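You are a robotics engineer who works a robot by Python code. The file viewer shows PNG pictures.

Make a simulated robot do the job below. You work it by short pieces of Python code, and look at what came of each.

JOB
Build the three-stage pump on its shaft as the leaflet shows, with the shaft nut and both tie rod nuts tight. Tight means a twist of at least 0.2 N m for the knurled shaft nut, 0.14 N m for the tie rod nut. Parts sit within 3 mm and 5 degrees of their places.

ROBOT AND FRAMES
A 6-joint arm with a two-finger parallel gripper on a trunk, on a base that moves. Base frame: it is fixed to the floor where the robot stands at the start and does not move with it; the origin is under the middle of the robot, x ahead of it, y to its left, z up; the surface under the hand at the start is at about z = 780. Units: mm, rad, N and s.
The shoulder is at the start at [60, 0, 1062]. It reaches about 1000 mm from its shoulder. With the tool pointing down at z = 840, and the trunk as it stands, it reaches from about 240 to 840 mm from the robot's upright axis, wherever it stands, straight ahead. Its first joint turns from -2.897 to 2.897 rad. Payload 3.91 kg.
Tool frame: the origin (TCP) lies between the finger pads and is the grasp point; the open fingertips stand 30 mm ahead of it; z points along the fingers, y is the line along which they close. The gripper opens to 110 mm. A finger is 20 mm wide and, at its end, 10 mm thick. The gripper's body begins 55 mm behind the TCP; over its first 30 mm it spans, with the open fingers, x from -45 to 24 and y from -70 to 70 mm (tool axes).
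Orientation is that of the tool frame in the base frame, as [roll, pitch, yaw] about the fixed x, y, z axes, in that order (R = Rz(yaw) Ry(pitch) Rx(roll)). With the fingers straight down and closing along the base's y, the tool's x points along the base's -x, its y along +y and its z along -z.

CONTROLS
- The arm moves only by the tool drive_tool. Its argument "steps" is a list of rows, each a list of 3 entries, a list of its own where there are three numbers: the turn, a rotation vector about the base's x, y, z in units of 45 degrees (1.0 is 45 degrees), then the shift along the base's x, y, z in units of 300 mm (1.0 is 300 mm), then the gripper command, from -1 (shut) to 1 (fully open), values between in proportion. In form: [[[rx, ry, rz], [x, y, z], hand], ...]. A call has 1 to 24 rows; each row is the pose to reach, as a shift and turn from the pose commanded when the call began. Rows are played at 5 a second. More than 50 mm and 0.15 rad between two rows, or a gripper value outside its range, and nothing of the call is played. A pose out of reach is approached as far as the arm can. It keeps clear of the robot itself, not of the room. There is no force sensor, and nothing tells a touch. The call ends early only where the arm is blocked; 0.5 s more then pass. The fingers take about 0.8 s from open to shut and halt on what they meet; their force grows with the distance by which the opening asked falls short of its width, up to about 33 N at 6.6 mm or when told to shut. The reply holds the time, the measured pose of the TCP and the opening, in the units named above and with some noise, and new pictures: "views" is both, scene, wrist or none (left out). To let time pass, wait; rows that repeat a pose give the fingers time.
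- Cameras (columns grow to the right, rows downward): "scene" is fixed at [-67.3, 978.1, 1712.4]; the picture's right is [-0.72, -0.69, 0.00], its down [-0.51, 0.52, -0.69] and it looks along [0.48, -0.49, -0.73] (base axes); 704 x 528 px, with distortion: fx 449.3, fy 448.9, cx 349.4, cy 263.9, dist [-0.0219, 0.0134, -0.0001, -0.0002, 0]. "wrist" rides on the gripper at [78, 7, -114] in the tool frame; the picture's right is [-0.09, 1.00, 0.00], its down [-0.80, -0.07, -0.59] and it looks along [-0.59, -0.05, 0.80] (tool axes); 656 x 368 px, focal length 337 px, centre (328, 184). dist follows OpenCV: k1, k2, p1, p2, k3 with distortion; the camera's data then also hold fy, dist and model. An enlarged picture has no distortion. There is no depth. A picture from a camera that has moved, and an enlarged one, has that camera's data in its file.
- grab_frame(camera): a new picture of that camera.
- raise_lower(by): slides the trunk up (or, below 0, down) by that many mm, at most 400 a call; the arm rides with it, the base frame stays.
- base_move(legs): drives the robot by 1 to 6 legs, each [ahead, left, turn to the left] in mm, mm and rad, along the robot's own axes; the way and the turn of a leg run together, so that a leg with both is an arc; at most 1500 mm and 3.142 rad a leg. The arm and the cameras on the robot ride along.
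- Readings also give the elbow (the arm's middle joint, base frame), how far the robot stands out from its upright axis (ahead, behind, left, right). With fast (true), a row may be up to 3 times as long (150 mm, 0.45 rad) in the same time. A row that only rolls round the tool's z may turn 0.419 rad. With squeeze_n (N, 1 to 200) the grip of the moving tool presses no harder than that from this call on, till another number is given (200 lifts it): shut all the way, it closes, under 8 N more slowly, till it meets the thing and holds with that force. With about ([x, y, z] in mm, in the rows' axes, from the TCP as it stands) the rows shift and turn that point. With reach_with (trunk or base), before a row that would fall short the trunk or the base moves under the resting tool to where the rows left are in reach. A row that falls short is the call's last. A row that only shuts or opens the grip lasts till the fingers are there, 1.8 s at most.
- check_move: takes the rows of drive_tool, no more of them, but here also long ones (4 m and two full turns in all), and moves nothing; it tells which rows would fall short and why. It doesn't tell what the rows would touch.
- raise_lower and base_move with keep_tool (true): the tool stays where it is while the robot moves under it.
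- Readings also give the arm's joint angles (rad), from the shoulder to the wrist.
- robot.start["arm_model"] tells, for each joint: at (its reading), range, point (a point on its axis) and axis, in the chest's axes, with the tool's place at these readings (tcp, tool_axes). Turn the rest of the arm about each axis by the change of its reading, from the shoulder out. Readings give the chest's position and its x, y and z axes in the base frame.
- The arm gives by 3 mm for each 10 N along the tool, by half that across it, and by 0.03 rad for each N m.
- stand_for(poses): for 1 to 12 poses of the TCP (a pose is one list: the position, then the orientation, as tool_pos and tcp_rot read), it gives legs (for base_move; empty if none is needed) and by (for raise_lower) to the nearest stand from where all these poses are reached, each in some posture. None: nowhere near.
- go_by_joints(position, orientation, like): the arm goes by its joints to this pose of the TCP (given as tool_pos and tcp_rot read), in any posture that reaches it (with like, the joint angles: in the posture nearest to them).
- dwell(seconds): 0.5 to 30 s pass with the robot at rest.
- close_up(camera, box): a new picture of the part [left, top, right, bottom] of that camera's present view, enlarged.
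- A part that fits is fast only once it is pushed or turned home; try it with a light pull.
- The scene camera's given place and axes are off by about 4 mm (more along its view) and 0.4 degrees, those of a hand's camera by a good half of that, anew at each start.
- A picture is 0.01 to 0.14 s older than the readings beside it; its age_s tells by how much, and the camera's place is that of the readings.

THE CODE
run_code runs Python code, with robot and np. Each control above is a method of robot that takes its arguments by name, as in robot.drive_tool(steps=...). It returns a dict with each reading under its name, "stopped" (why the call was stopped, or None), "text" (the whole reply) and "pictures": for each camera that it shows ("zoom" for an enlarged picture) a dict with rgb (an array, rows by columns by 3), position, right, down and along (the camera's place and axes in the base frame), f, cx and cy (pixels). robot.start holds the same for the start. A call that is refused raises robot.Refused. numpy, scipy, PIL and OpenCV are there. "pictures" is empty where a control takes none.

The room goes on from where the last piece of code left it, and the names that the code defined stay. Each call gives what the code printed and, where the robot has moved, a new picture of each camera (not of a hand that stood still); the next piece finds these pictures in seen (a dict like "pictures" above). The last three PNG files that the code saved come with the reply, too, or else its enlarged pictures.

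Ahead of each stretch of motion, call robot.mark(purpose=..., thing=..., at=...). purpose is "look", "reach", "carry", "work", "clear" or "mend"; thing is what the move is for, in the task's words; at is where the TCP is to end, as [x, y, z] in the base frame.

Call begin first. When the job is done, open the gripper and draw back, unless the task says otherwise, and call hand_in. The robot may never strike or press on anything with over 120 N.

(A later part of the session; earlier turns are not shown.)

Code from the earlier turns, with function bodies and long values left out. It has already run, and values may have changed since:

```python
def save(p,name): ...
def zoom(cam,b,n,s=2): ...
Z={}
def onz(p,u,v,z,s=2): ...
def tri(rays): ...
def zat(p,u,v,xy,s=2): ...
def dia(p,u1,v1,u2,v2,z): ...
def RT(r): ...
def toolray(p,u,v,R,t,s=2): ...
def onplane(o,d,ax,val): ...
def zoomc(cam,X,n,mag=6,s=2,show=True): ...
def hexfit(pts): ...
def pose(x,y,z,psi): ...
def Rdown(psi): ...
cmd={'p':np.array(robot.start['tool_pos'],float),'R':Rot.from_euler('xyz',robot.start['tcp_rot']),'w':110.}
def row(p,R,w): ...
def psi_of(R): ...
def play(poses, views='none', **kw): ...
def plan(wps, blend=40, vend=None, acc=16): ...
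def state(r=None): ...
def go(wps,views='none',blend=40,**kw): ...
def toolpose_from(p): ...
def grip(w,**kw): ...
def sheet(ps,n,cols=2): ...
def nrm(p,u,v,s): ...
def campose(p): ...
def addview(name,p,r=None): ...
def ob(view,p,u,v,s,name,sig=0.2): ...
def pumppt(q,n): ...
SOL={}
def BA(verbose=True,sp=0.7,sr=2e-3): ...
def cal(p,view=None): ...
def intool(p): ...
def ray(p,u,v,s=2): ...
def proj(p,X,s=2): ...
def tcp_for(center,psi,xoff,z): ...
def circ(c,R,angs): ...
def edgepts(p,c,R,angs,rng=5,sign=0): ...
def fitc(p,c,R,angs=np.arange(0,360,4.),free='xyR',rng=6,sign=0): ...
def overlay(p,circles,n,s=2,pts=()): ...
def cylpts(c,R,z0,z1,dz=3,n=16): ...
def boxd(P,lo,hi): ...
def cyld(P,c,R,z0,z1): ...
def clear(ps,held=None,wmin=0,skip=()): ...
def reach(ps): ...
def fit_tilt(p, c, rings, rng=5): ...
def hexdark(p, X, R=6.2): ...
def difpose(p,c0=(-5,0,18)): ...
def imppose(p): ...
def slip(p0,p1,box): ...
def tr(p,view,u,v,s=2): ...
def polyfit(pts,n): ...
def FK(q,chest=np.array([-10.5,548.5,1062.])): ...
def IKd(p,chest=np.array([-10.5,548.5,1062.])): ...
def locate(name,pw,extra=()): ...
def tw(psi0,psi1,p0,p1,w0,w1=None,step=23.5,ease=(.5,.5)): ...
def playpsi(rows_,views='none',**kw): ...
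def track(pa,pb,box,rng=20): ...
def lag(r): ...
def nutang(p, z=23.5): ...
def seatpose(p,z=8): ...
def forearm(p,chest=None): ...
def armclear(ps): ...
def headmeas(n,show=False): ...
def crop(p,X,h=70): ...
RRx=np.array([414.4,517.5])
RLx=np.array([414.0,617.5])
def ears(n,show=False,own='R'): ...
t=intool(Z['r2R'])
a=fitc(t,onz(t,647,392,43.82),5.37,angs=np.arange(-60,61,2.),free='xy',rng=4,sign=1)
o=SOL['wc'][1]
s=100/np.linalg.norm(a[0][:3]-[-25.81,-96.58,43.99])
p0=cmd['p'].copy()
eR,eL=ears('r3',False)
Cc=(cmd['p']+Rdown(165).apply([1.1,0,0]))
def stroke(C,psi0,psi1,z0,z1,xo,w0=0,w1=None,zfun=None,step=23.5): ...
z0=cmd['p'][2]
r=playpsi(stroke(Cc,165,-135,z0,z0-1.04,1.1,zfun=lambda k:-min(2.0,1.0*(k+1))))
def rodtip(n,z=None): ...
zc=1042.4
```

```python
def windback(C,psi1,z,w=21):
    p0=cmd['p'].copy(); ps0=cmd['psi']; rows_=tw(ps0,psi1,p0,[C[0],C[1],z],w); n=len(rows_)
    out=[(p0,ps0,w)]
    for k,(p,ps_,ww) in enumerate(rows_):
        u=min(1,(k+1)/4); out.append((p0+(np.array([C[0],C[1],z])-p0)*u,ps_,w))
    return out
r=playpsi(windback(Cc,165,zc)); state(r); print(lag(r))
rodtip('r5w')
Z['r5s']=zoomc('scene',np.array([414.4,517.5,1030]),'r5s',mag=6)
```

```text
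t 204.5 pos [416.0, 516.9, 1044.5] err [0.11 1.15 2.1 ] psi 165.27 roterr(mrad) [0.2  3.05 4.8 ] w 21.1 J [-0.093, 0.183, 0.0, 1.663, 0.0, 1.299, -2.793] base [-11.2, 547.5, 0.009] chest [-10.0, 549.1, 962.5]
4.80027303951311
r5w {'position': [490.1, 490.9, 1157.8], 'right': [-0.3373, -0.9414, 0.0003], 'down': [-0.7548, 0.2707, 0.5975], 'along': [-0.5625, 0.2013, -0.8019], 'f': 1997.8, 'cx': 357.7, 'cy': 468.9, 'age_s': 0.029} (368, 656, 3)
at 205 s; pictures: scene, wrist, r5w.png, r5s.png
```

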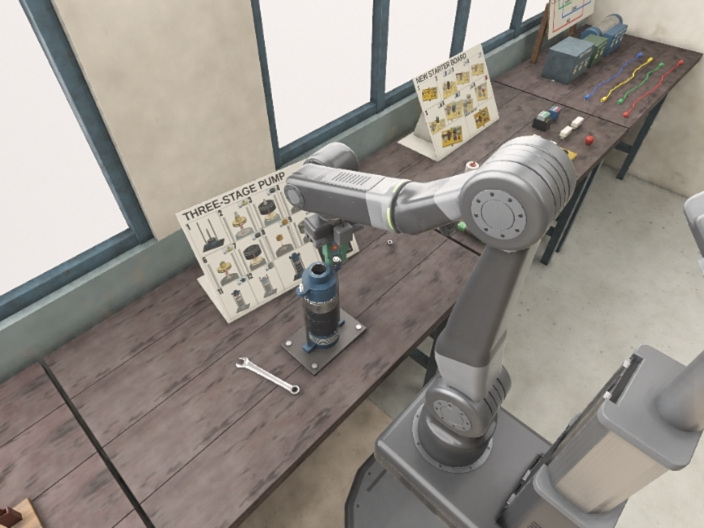

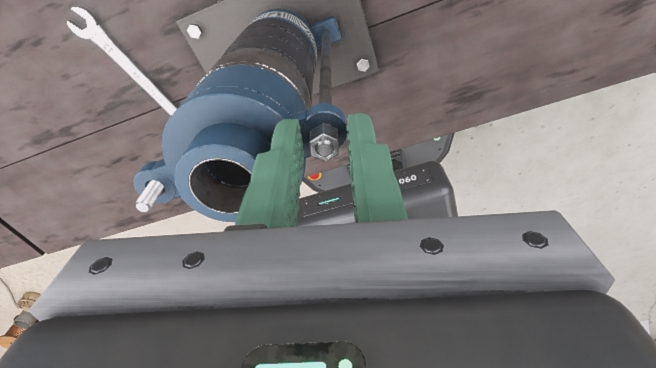

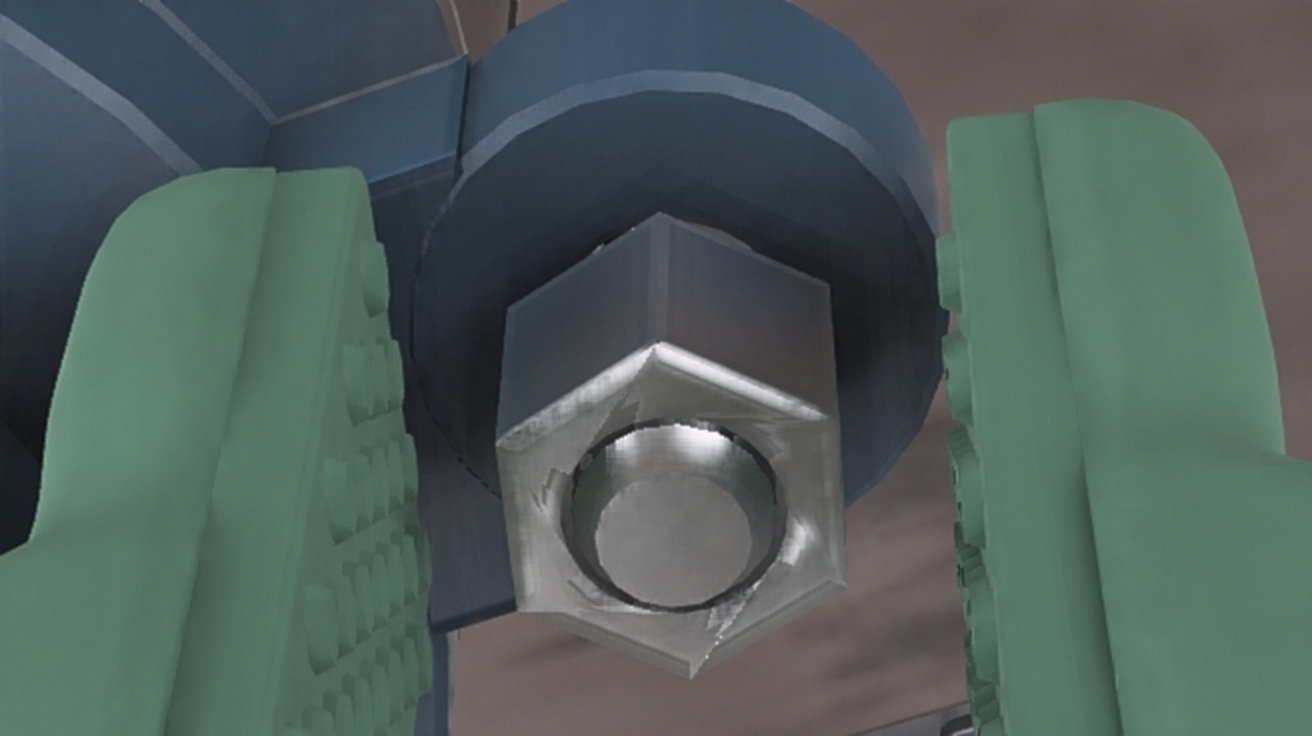

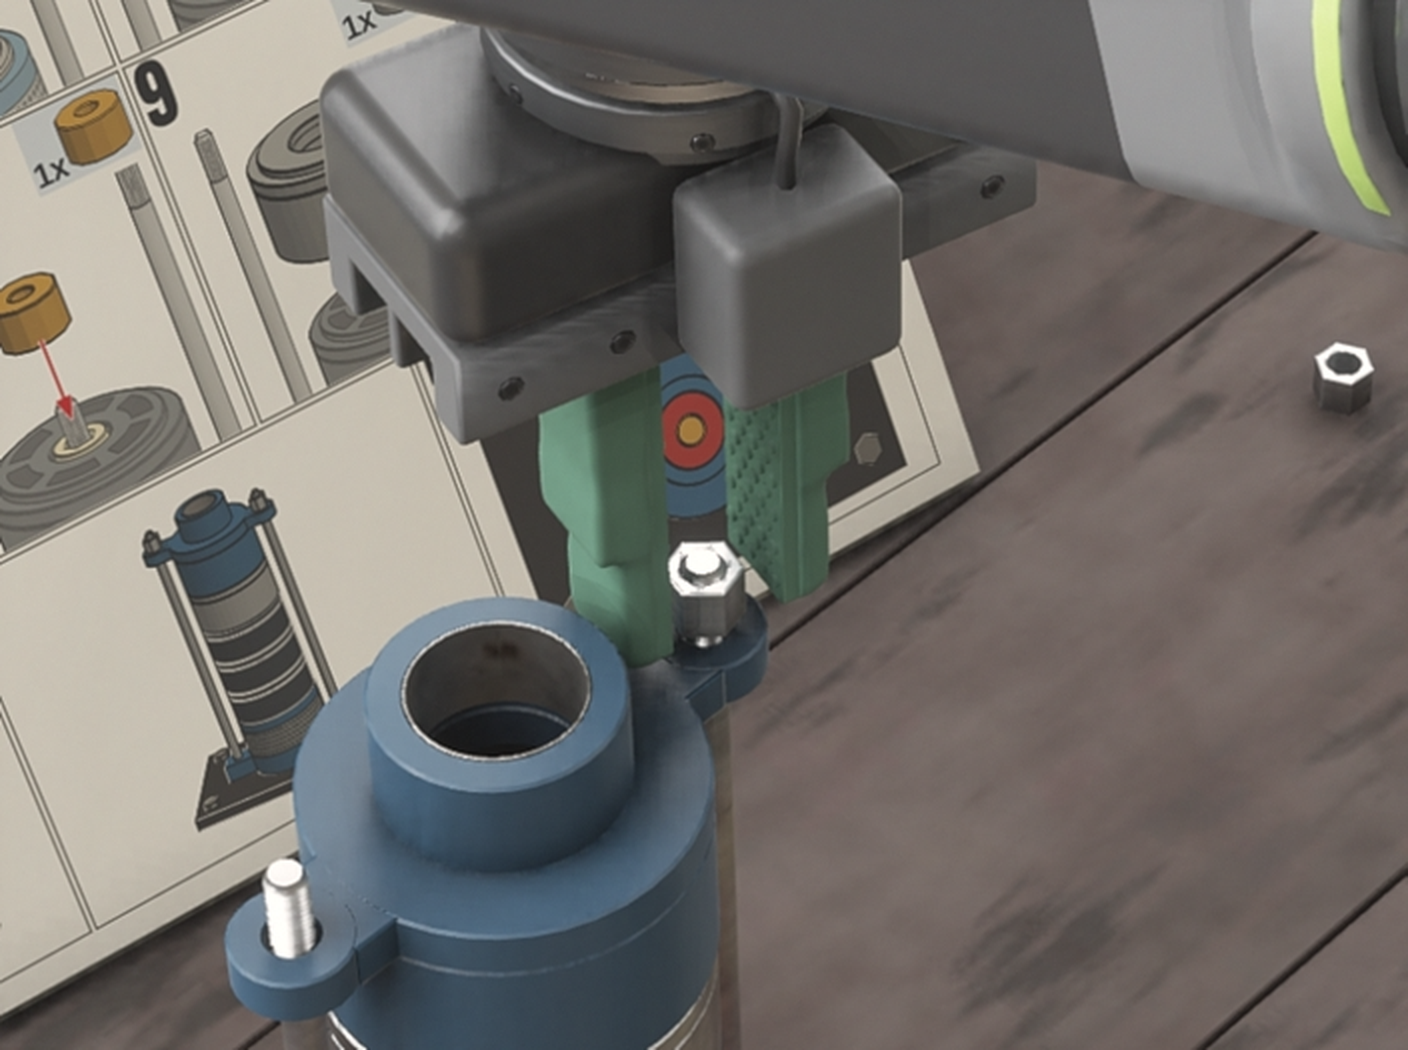

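```python
t=intool(Z['r5w'])
top=[(496,443),(659,341),(837,418),(848,587),(693,680),(517,611)]
for z in (21,22,23): print(z,hexfit([onz(t,u,v,z) for u,v in top]))
def ears(n,show=False,own='R'):
    f=robot.grab_frame(camera='wrist')['pictures']['wrist']; R,t=toolpose_from(f); out={}
    for k,c in (('R',RRx),('L',RLx)):
        X=np.array([*c,1007.6]); q=zoomc('wrist',X,n+k,mag=6,show=False); Z[n+k]=q; T=R.inv().apply(X-t)
        an,rad,sg=(np.arange(-50,51,2.),10.35,1) if k==own else (np.arange(0,360,4.),5.37,1)
        x=fitc(intool(q),T,rad,angs=an,free='xy',rng=20,sign=sg)[0]; y=fitc(intool(q),x[:3],rad,angs=an,free='xy',rng=5,sign=sg); out[k]=y[0][:3]; print(k,y)
        if show: overlay(intool(q),[y[0]],n+k)
    o=SOL['wc'][1]; s=100/np.linalg.norm(out['R']-out['L']); return [o+(out[k]-o)*s for k in 'RL']
print(ears('r5',True))
```

```text
21 (array([-1.38, -0.14]), np.float64(7.52), np.float64(0.3), np.float64(0.08))
22 (array([-1.97, -0.2 ]), np.float64(7.58), np.float64(0.3), np.float64(0.08))
23 (array([-2.55, -0.26]), np.float64(7.64), np.float64(0.3), np.float64(0.08))
R (array([-1.04, -0.35, 36.37, 10.35]), 0.049, 49)
L (array([-27.54, -97.49,  36.52,   5.37]), 0.022, 56)
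[array([-0.51, -0.29, 35.35]), array([-26.82, -96.76,  35.5 ])]
at 205 s; pictures: r5R.png, r5L.png
```

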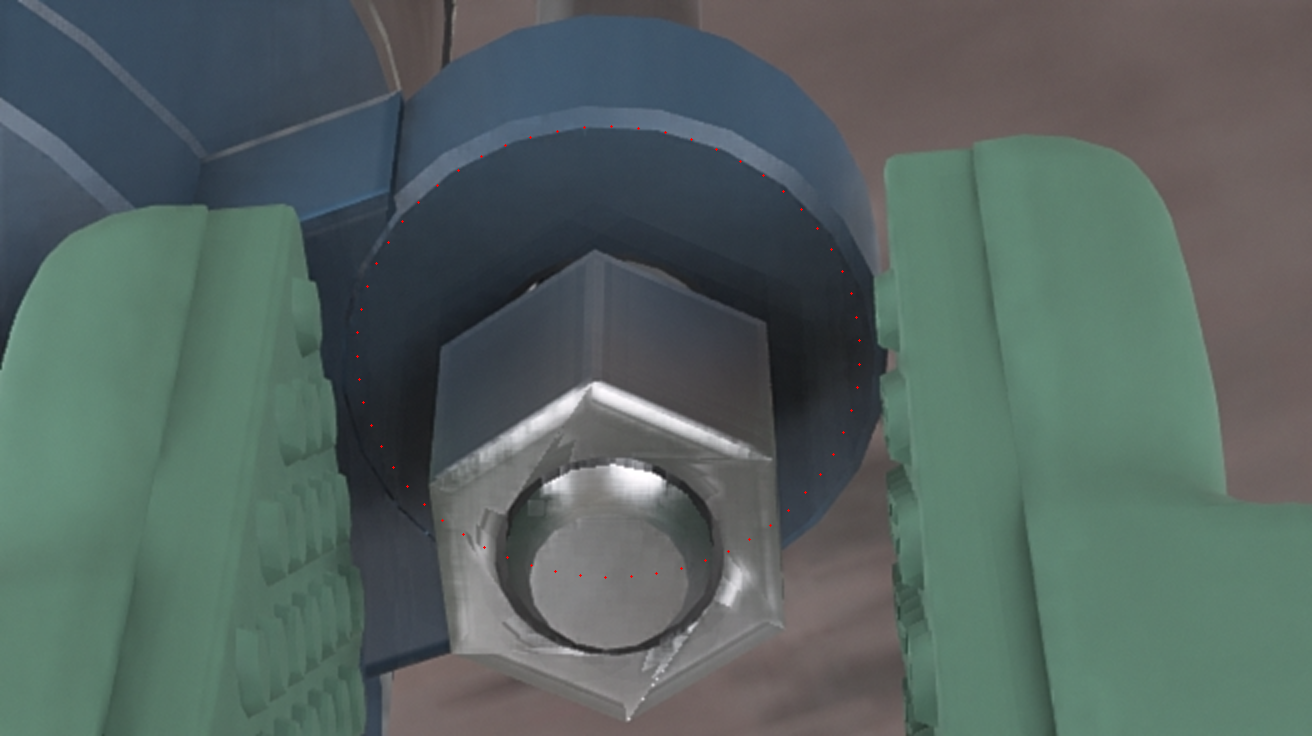

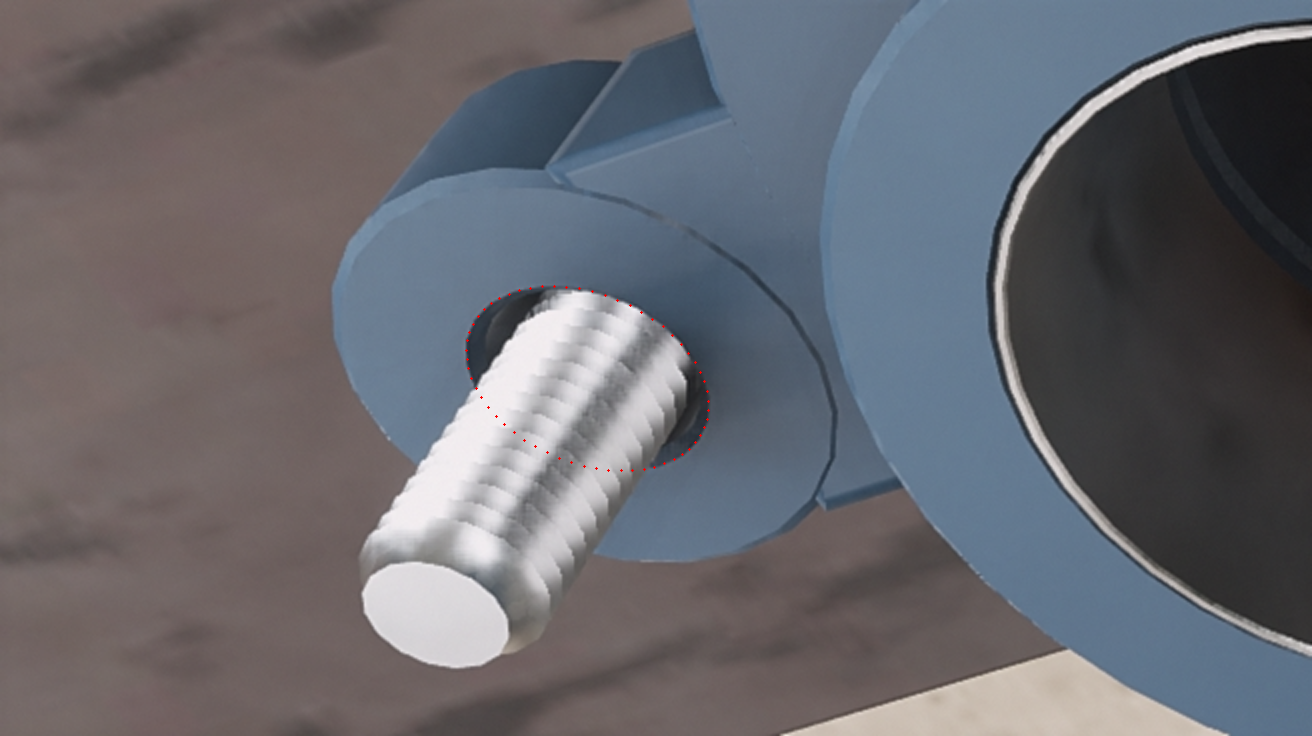

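```python
Cc=cmd['p']+Rdown(165).apply([-1.1,-0.1,0]); print(Cc)
z=cmd['p'][2]
r=playpsi([(cmd['p'].copy(),165,0)]+stroke(Cc,165,-135,z,z-1.04,-1.1)); state(r); print(lag(r)); rodtip('r6w')
z=cmd['p'][2]
r=playpsi(windback(Cc,165,z)); state(r); rodtip('r7w')
r=playpsi([(cmd['p'].copy(),165,0)]+stroke(Cc,165,-135,z,z-1.04,0)); state(r); print(lag(r)); rodtip('r8w')
z=cmd['p'][2]
r=playpsi(windback(Cc,165,z+0.3)); state(r); rodtip('r9w')
Z['r9s']=zoomc('scene',np.array([414.4,517.5,1030]),'r9s',mag=6)
sheet([Z['r6w'],Z['r7w'],Z['r8w'],Z['r9w']],'sh')
```

```text
[ 414.86  516.13 1042.4 ]
t 208.4 pos [413.8, 520.5, 1043.8] err [-1.83  3.59  2.44] psi -135.02 roterr(mrad) [ 1.83  0.42 -0.4 ] w 12.1 J [-0.094, 0.182, 0.0, 1.665, 0.003, 1.295, 2.452] base [-11.2, 547.5, 0.009] chest [-9.9, 549.3, 962.5]
-0.3973669533099688
r6w {'position': [474.7, 567.6, 1158.4], 'right': [0.6428, -0.7661, -0.003], 'down': [-0.6158, -0.5189, 0.5929], 'along': [-0.4558, -0.3792, -0.8053], 'f': 1997.8, 'cx': 357.7, 'cy': 468.9, 'age_s': 0.025} (368, 656, 3)
t 212.0 pos [413.3, 518.4, 1043.1] err [-1.56  2.27  1.74] psi 165.10 roterr(mrad) [-1.47  4.53  1.8 ] w 20.9 J [-0.096, 0.18, 0.0, 1.669, -0.002, 1.299, -2.784] base [-11.2, 547.5, 0.009] chest [-10.0, 549.1, 962.5]
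r7w {'position': [487.2, 490.8, 1157.9], 'right': [-0.3401, -0.9404, 0.0041], 'down': [-0.7533, 0.275, 0.5975], 'along': [-0.5629, 0.2002, -0.8019], 'f': 1997.8, 'cx': 357.7, 'cy': 468.9, 'age_s': 0.037} (368, 656, 3)
t 215.8 pos [413.8, 519.2, 1043.2] err [-1.06  3.07  2.88] psi -135.25 roterr(mrad) [-6.08 -0.41 -4.39] w 12.1 J [-0.099, 0.178, 0.0, 1.674, -0.005, 1.29, 2.461] base [-11.2, 547.5, 0.009] chest [-10.0, 548.8, 962.5]
-4.388964495398679
r8w {'position': [474.7, 569.2, 1155.8], 'right': [0.6393, -0.769, 0.0044], 'down': [-0.6189, -0.5111, 0.5966], 'along': [-0.4564, -0.3841, -0.8026], 'f': 1997.8, 'cx': 357.7, 'cy': 468.9, 'age_s': 0.049} (368, 656, 3)
t 219.4 pos [413.3, 519.6, 1043.0] err [-1.56  3.47  2.38] psi 165.05 roterr(mrad) [3.28 2.23 0.8 ] w 21.0 J [-0.094, 0.18, 0.0, 1.672, 0.002, 1.292, -2.786] base [-11.2, 547.5, 0.009] chest [-10.0, 549.1, 962.5]
r9w {'position': [487.0, 491.8, 1156.4], 'right': [-0.3423, -0.9395, -0.0016], 'down': [-0.7541, 0.2738, 0.597], 'along': [-0.5605, 0.2057, -0.8022], 'f': 1997.8, 'cx': 357.7, 'cy': 468.9, 'age_s': 0.045} (368, 656, 3)
at 219 s; pictures: scene, wrist, r9w.png, r9s.png, sh.png
```

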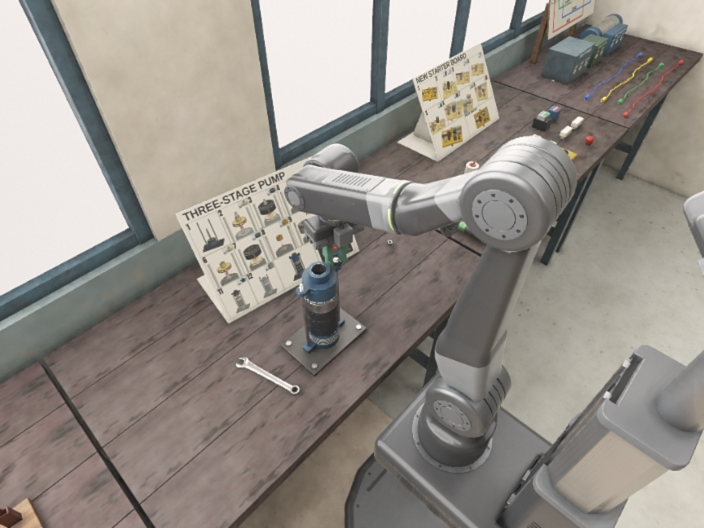

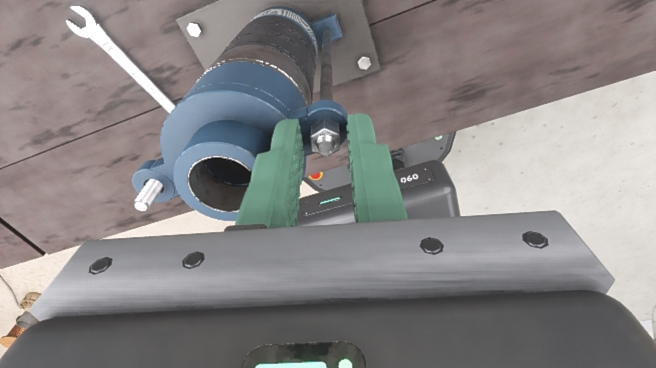

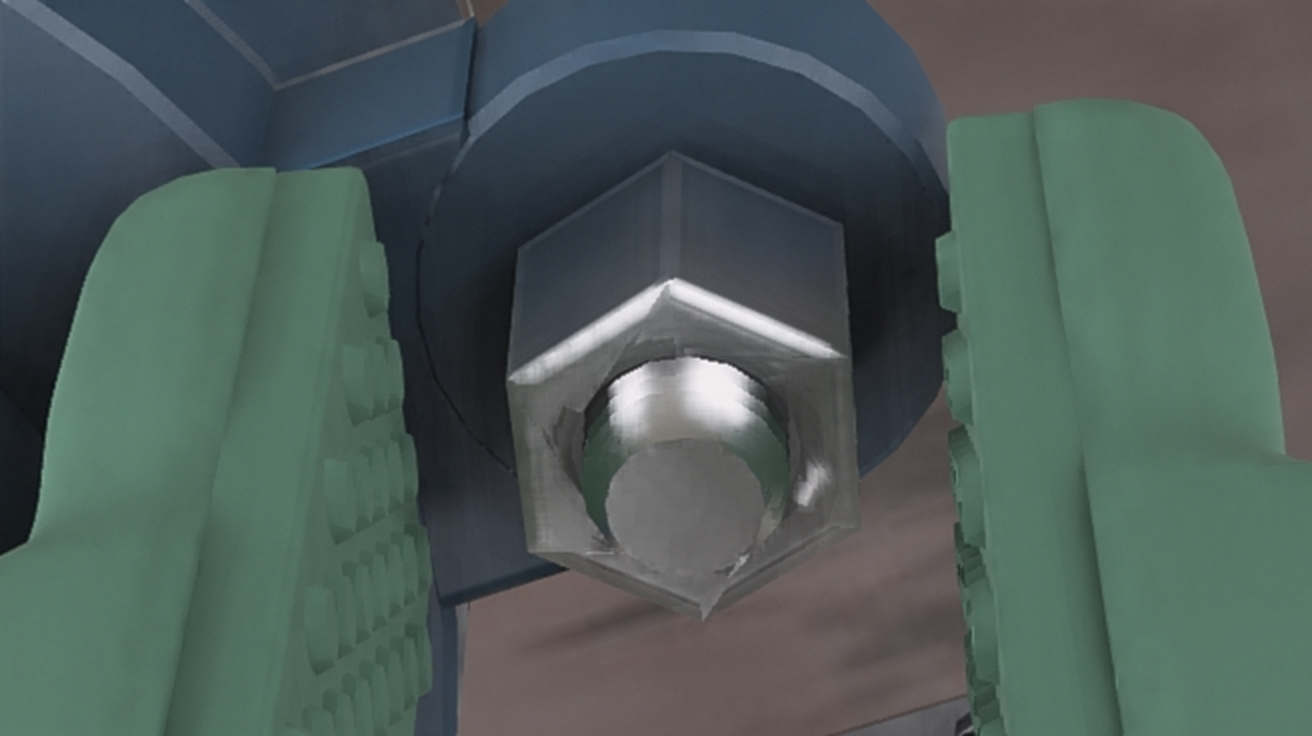

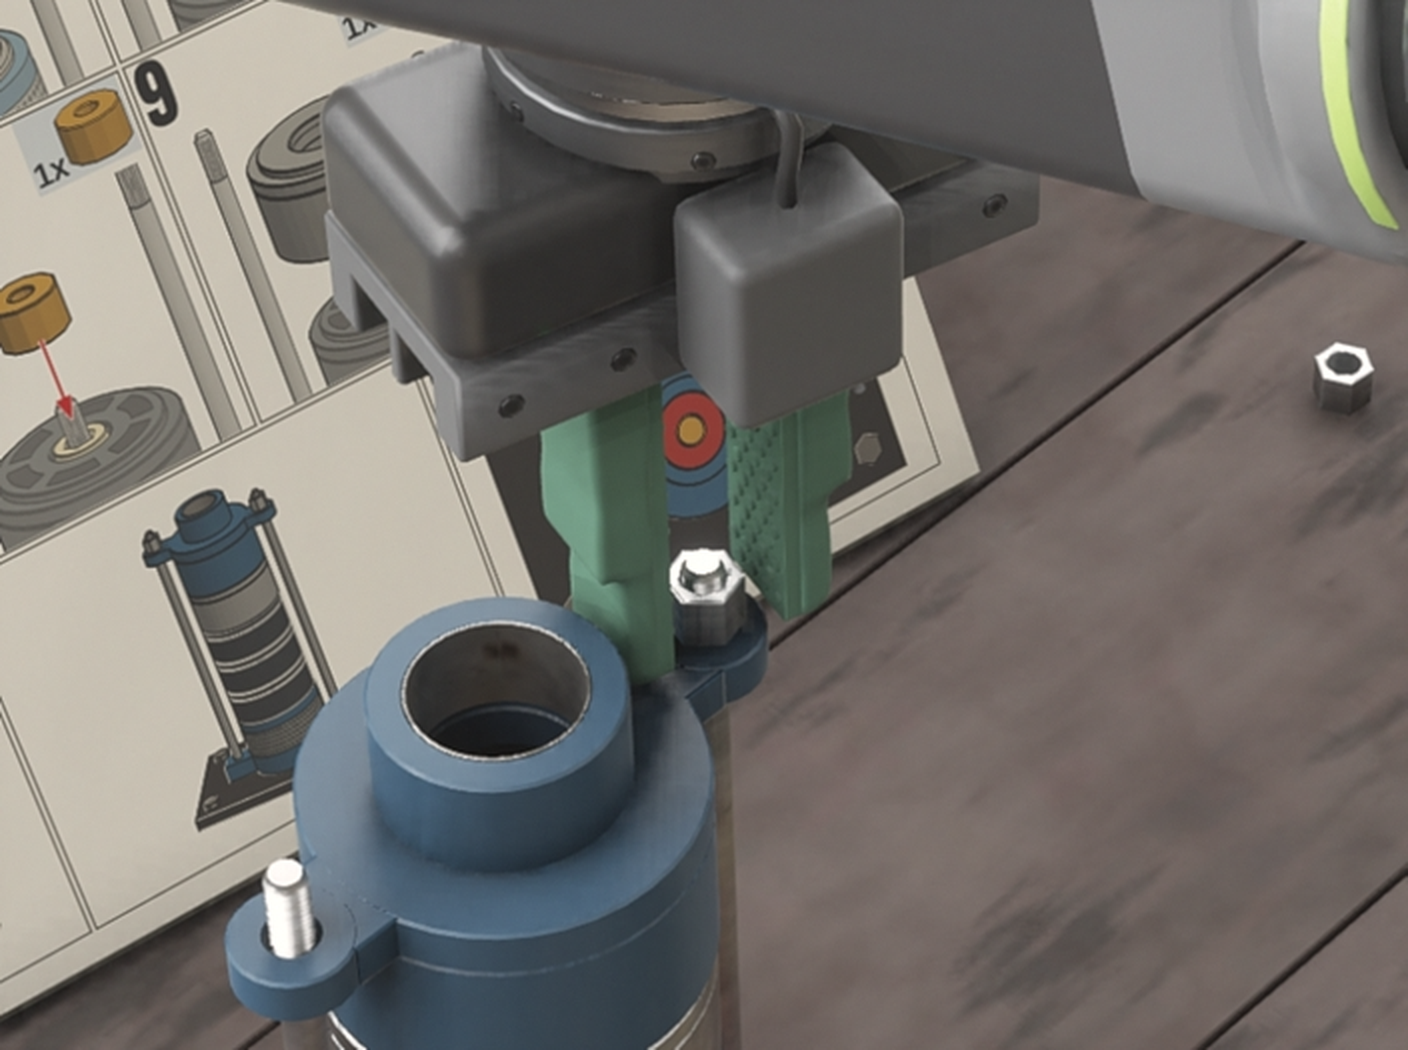

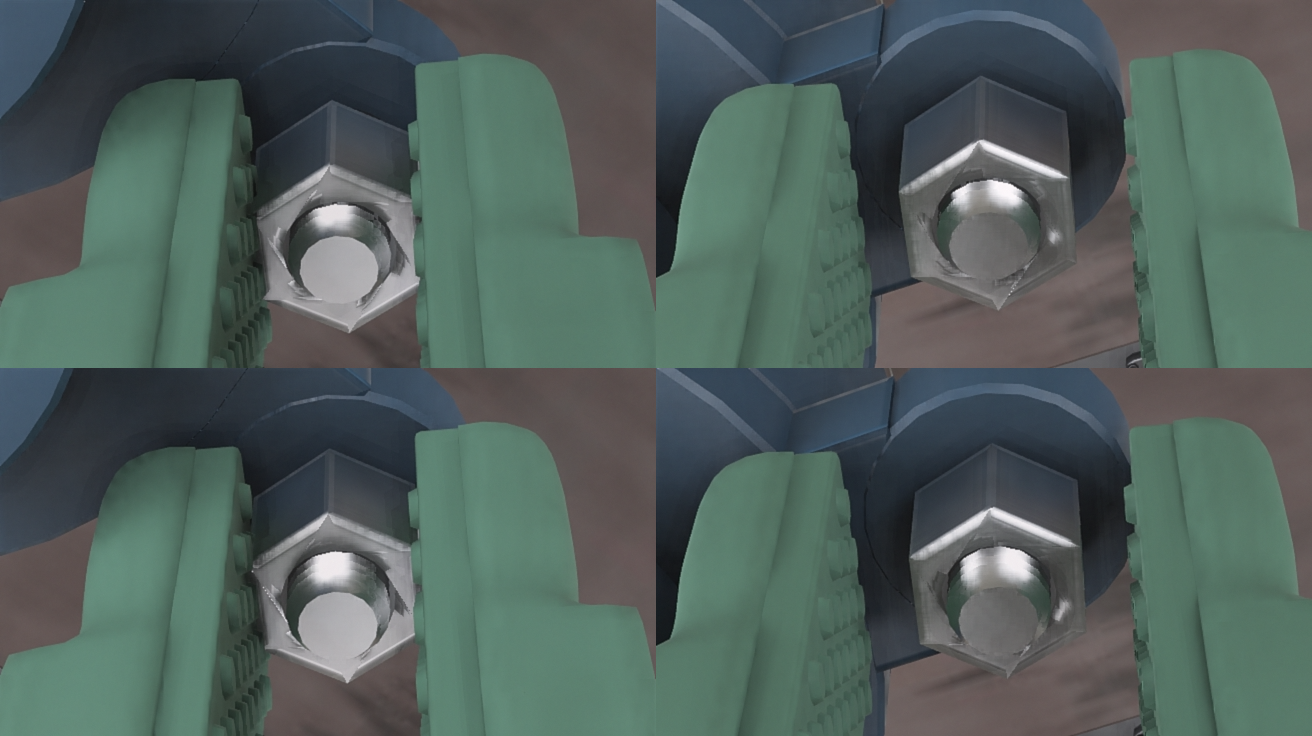

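```python
def nutpose(q,top,botv=None,rod=None):
    t=intool(q); o=SOL['wc'][1]
    h=hexfit([onz(t,u,v,21.2) for u,v in top]); s=7.52/h[1]; c=o+(np.array([*h[0],21.2])-o)*s
    print('nut top',c,'ang',h[2],'res',h[3])
    if botv: print('bottom z',zat(t,*botv,onz(t,*top[1],c[2])[:2])[2])
    if rod: print('rod above nut',c[2]-zat(t,*rod,c[:2])[2])
    e=fitc(t,[c[0],c[1],c[2]+12],10.35,angs=np.arange(-45,46,2.),free='yz',rng=14,sign=1)[0]; e=fitc(t,e[:3],10.35,angs=np.arange(-45,46,2.),free='yz',rng=4,sign=1); print('ear',e,'below nut top',e[0][2]-c[2]); return c
c=nutpose(Z['r5w'],[(496,443),(659,341),(837,418),(848,587),(693,680),(517,611)],(659,211),(673,540))
c=nutpose(Z['r9w'],[(506,380),(672,277),(849,355),(861,527),(704,621),(529,552)],(673,150),(685,508))
```

```text
nut top [-1.29 -0.13 20.85] ang 0.3 res 0.08
bottom z 31.665398609515535
rod above nut 1.81142025295361
ear (array([-1.29, -0.02, 31.12, 10.35]), 0.065, 8) below nut top 10.269613805381312
nut top [ 0.95  0.53 21.56] ang 0.3 res 0.11
bottom z 32.37213895662916
rod above nut 4.029257253402875
ear (array([ 0.95,  0.3 , 35.63, 10.35]), 0.044, 46) below nut top 14.069842468678218
at 219 s; pictures: none, as the robot has not moved
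```

```python
def jl(n=8):
    v=[]
    for i in range(n):
        g=robot.grab_frame(camera='wrist'); R,_=toolpose_from(g['pictures']['wrist']); v.append((R*cmd['R'].inv()).as_rotvec()[2]*1000)
    return round(float(np.mean(v)),1),round(float(np.std(v)/np.sqrt(n)),1)
print('free, after wind-back',jl())
Cc=cmd['p']+Rdown(165).apply([0.7,0.3,0]); print(Cc); z=cmd['p'][2]
r=playpsi([(cmd['p'].copy(),165,0)]+stroke(Cc,165,-135,z,z-1.04,0.7)); state(r); print(lag(r),jl()); rodtip('r10w')
z=cmd['p'][2]
r=playpsi(windback(Cc,165,z+0.4)); state(r); rodtip('r11w')
Z['r11s']=zoomc('scene',np.array([414.4,517.5,1030]),'r11s',mag=6)
```

```text
free, after wind-back (-0.6, 0.0)
[ 415.46  515.66 1040.62]
t 223.3 pos [413.6, 518.7, 1042.7] err [-1.36  3.54  3.12] psi -135.08 roterr(mrad) [ 3.96  1.12 -1.39] w 11.9 J [-0.091, 0.18, 0.0, 1.672, 0.005, 1.29, 2.445] base [-11.2, 547.5, 0.009] chest [-10.0, 549.4, 962.5]
-1.3945687739457118 (-0.2, 0.0)
r10w {'position': [472.6, 566.5, 1156.9], 'right': [0.6428, -0.766, -0.0032], 'down': [-0.6155, -0.5189, 0.5932], 'along': [-0.4561, -0.3794, -0.805], 'f': 1997.8, 'cx': 357.7, 'cy': 468.9, 'age_s': 0.024} (368, 656, 3)
t 227.2 pos [414.8, 517.1, 1040.6] err [-0.66  1.44  0.62] psi 164.99 roterr(mrad) [-3.99 -1.   -0.2 ] w 21.0 J [-0.094, 0.182, 0.0, 1.674, -0.003, 1.286, -2.784] base [-11.2, 547.5, 0.009] chest [-10.1, 549.1, 962.5]
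r11w {'position': [487.0, 490.1, 1155.4], 'right': [-0.3435, -0.9392, 0.003], 'down': [-0.7553, 0.278, 0.5936], 'along': [-0.5583, 0.2016, -0.8048], 'f': 1997.8, 'cx': 357.7, 'cy': 468.9, 'age_s': 0.037} (368, 656, 3)
at 227 s; pictures: scene, wrist, r10w.png, r11w.png, r11s.png
```

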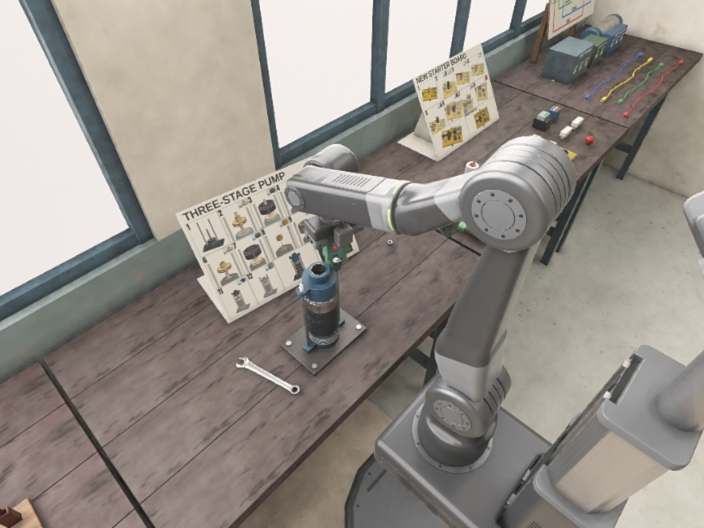

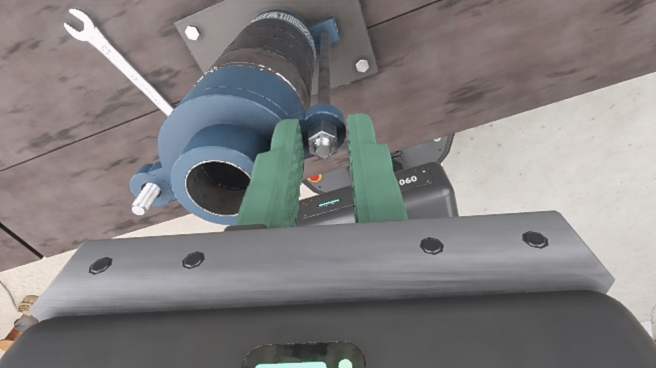

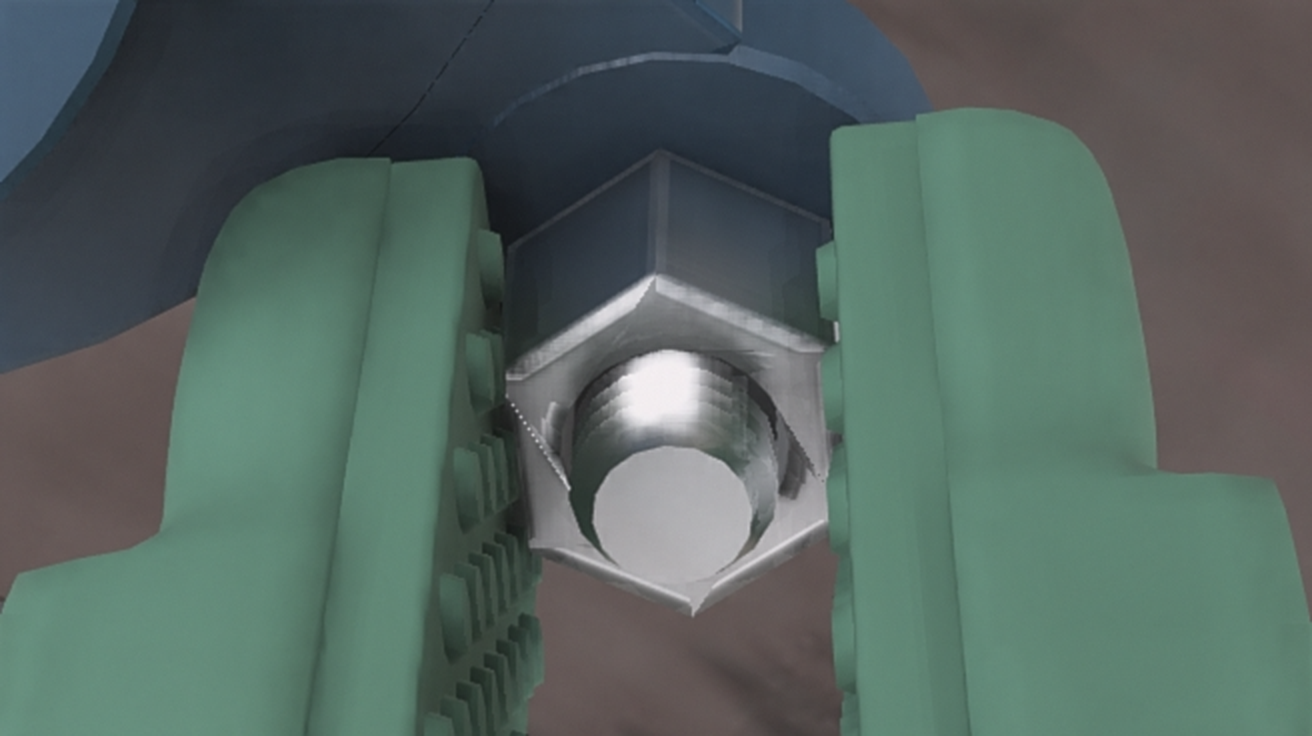

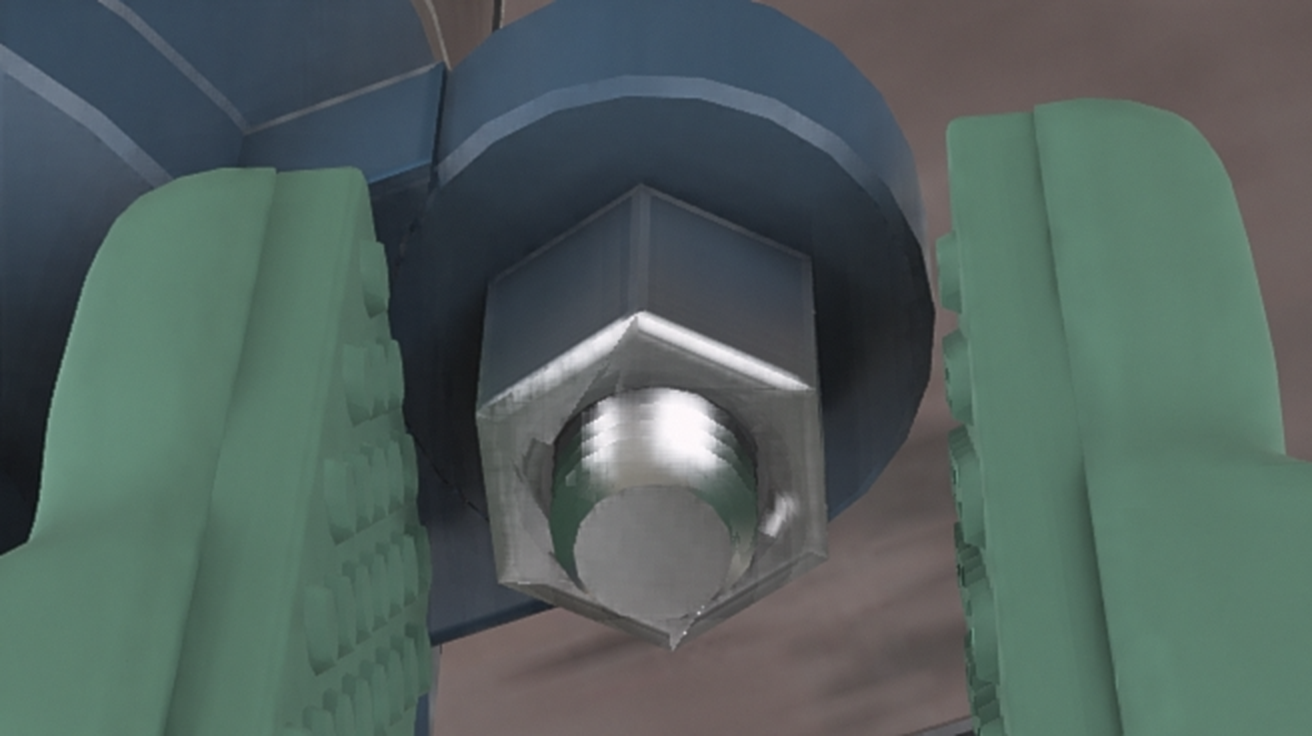

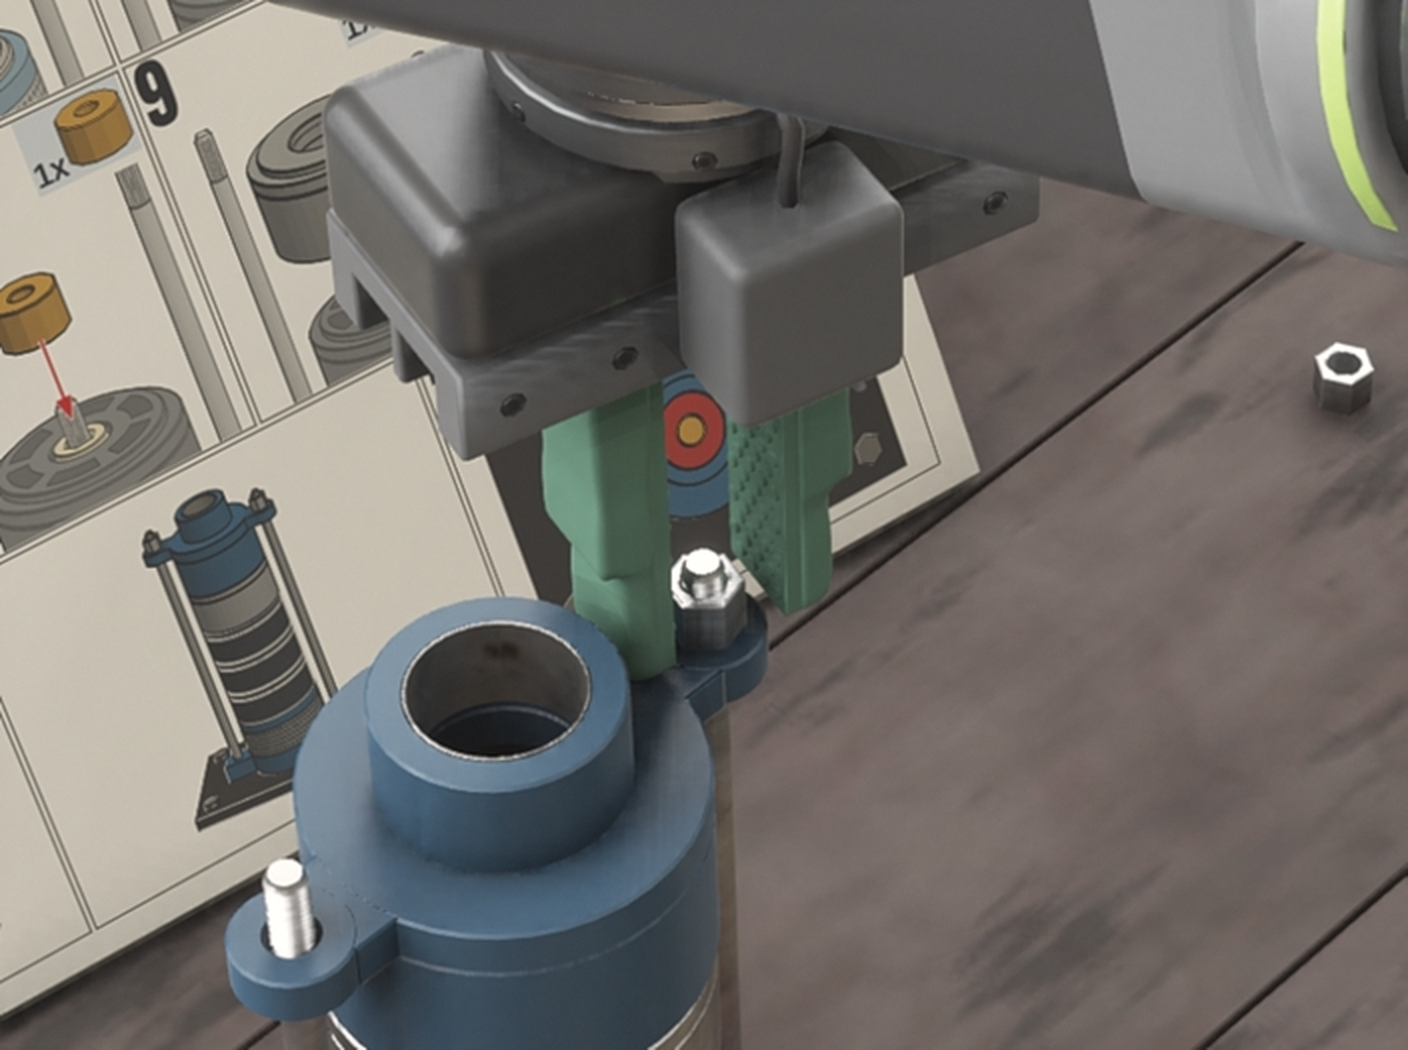

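```python
c=nutpose(Z['r11w'],[(475,414),(638,311),(817,390),(828,557),(672,653),(498,584)],(641,183),(653,554))
t=intool(Z['r1L']); print('L wrist', 56.71-zat(t,473,582,[-24.26,-96.86])[2])
ps=cal(Z['hs4'])
for e0,tip in (([413.9,617.6,1007.6],(511,585)),([414.3,517.6,1007.6],(929.5,274.5))):
    e=fitc(ps,e0,11,angs=np.arange(0,360,3.),free='xy',rng=5)[0]; print(e,zat(ps,*tip,e[:2])[2]-e[2])
print(ears('r11'))
```

```text
nut top [-0.38 -0.83 21.56] ang 0.3 res 0.12
bottom z 32.3527187298985
rod above nut 4.96042958004287
ear (array([-0.38, -1.07, 34.55, 10.35]), 0.045, 46) below nut top 12.994481876908075
L wrist 16.484649930405162
[ 414.49  618.   1007.6    11.  ] 16.676951658834582
[ 414.87  517.27 1007.6    11.  ] 16.27307553735568
R (array([ 0.06, -1.  , 33.58, 10.35]), 0.042, 51)
L (array([-26.88, -97.89,  33.31,   5.37]), 0.02, 57)
[array([ 0.49, -0.95, 32.75]), array([-26.3 , -97.3 ,  32.49])]
at 227 s; pictures: 498_zoom.png, 500_zoom.png
```

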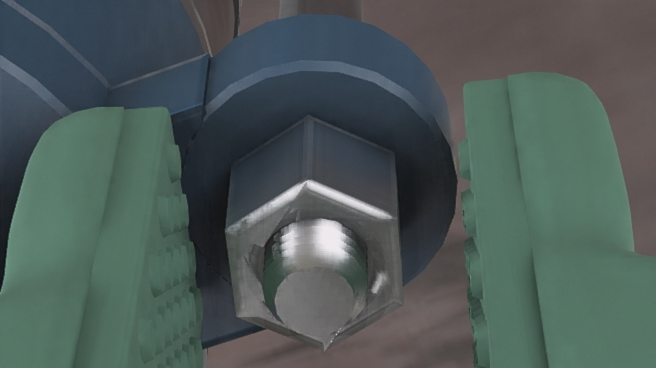

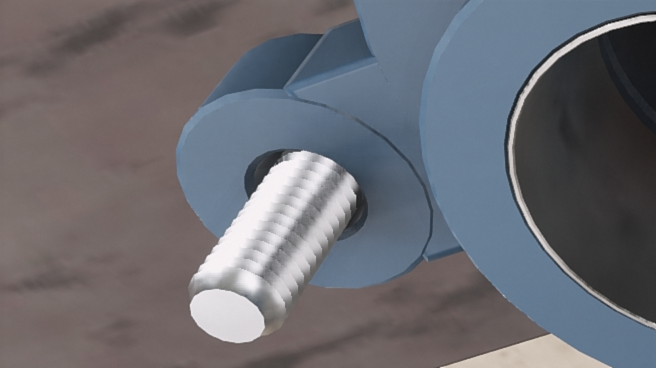

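```python
def jsum(r): J=r['joint angles']; return round((J[6]+J[0]+np.radians(cmd['psi']))*1000,1)
Cc=cmd['p']+Rdown(165).apply([-0.2,-0.3,0]); z=cmd['p'][2]
r=playpsi([(cmd['p'].copy(),165,0)]+stroke(Cc,165,-5,z,z-0.5,-0.2)); state(r); print(lag(r),jl(1),jsum(r)); rodtip('r12w')
Z['r12f']=robot.grab_frame(camera='wrist')['pictures']['wrist']
```

```text
t 230.1 pos [413.5, 517.4, 1039.4] err [-1.64  1.38 -0.08] psi -4.90 roterr(mrad) [2.19 6.84 1.67] w 12.0 J [-0.094, 0.183, 0.0, 1.674, 0.002, 1.29, 0.18] base [-11.2, 547.5, 0.009] chest [-10.3, 549.3, 962.5]
1.6682275338301167 (2.3, 0.0) -1.3
r12w {'position': [336.5, 531.0, 1154.5], 'right': [0.1712, 0.9852, 0.0008], 'down': [0.7948, -0.1386, 0.5908], 'along': [0.5822, -0.1004, -0.8068], 'f': 1997.8, 'cx': 357.7, 'cy': 468.9, 'age_s': 0.047} (368, 656, 3)
at 230 s; pictures: scene, wrist, r12w.png
```

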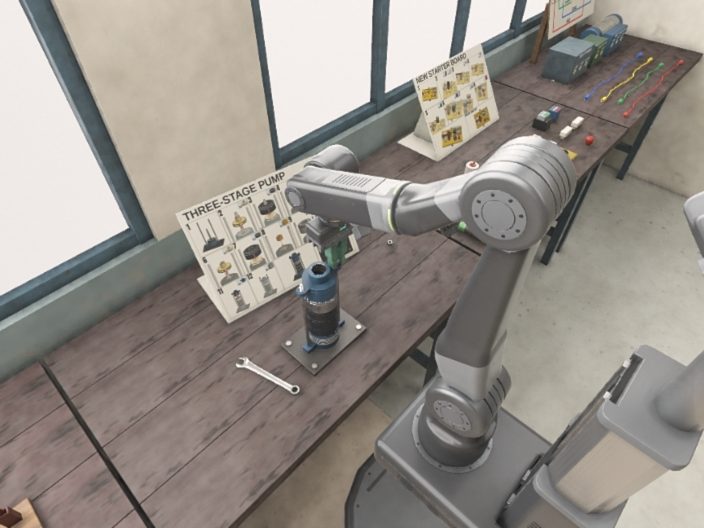

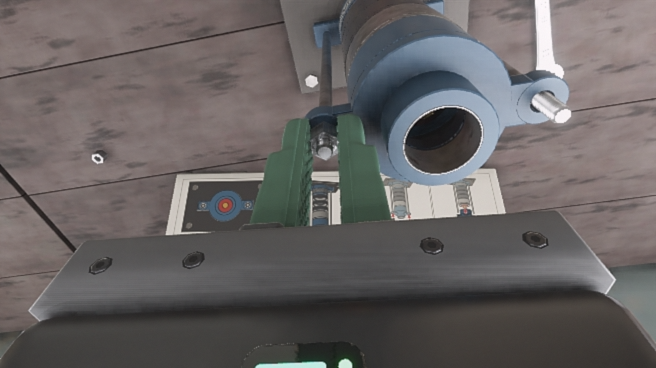

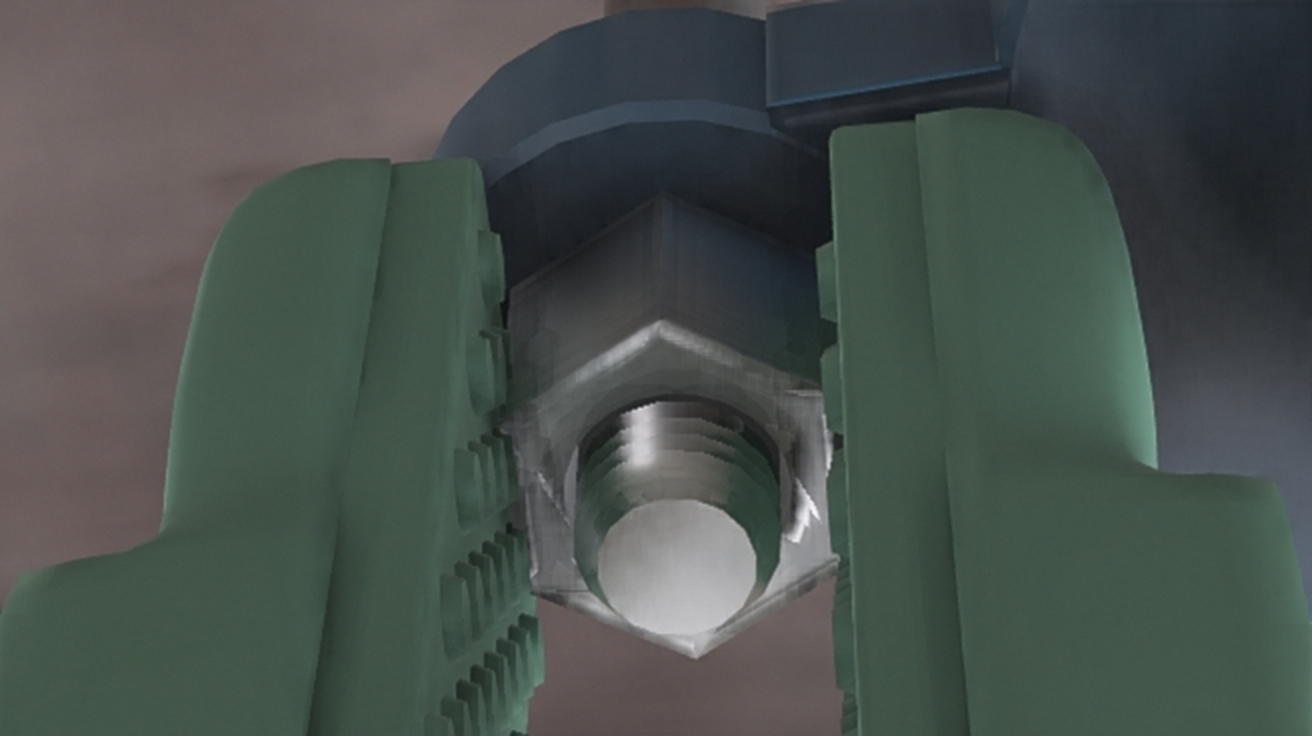

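```python
z=cmd['p'][2]
r=playpsi(stroke(Cc,-5,-55,z,z-0.1,-0.2,step=18)); state(r); print(lag(r),jl(1),jsum(r)); rodtip('r13w')
Z['r13s']=zoomc('scene',np.array([414.4,567.5,1010]),'r13s',mag=6)
```

```text
t 231.3 pos [414.0, 519.5, 1040.0] err [-1.22  3.34  0.62] psi -55.15 roterr(mrad) [-1.24  3.52 -2.66] w 12.0 J [-0.096, 0.183, 0.0, 1.674, 0.0, 1.288, 1.061] base [-11.2, 547.5, 0.009] chest [-10.3, 549.3, 962.5]
-2.6597655815493444 (-5.7, 0.0) 5.1
r13w {'position': [375.6, 587.1, 1155.3], 'right': [0.8687, 0.4953, -0.0035], 'down': [0.4001, -0.6976, 0.5943], 'along': [0.2919, -0.5177, -0.8042], 'f': 1997.8, 'cx': 357.7, 'cy': 468.9, 'age_s': 0.034} (368, 656, 3)
at 231 s; pictures: scene, wrist, r13w.png, r13s.png
```

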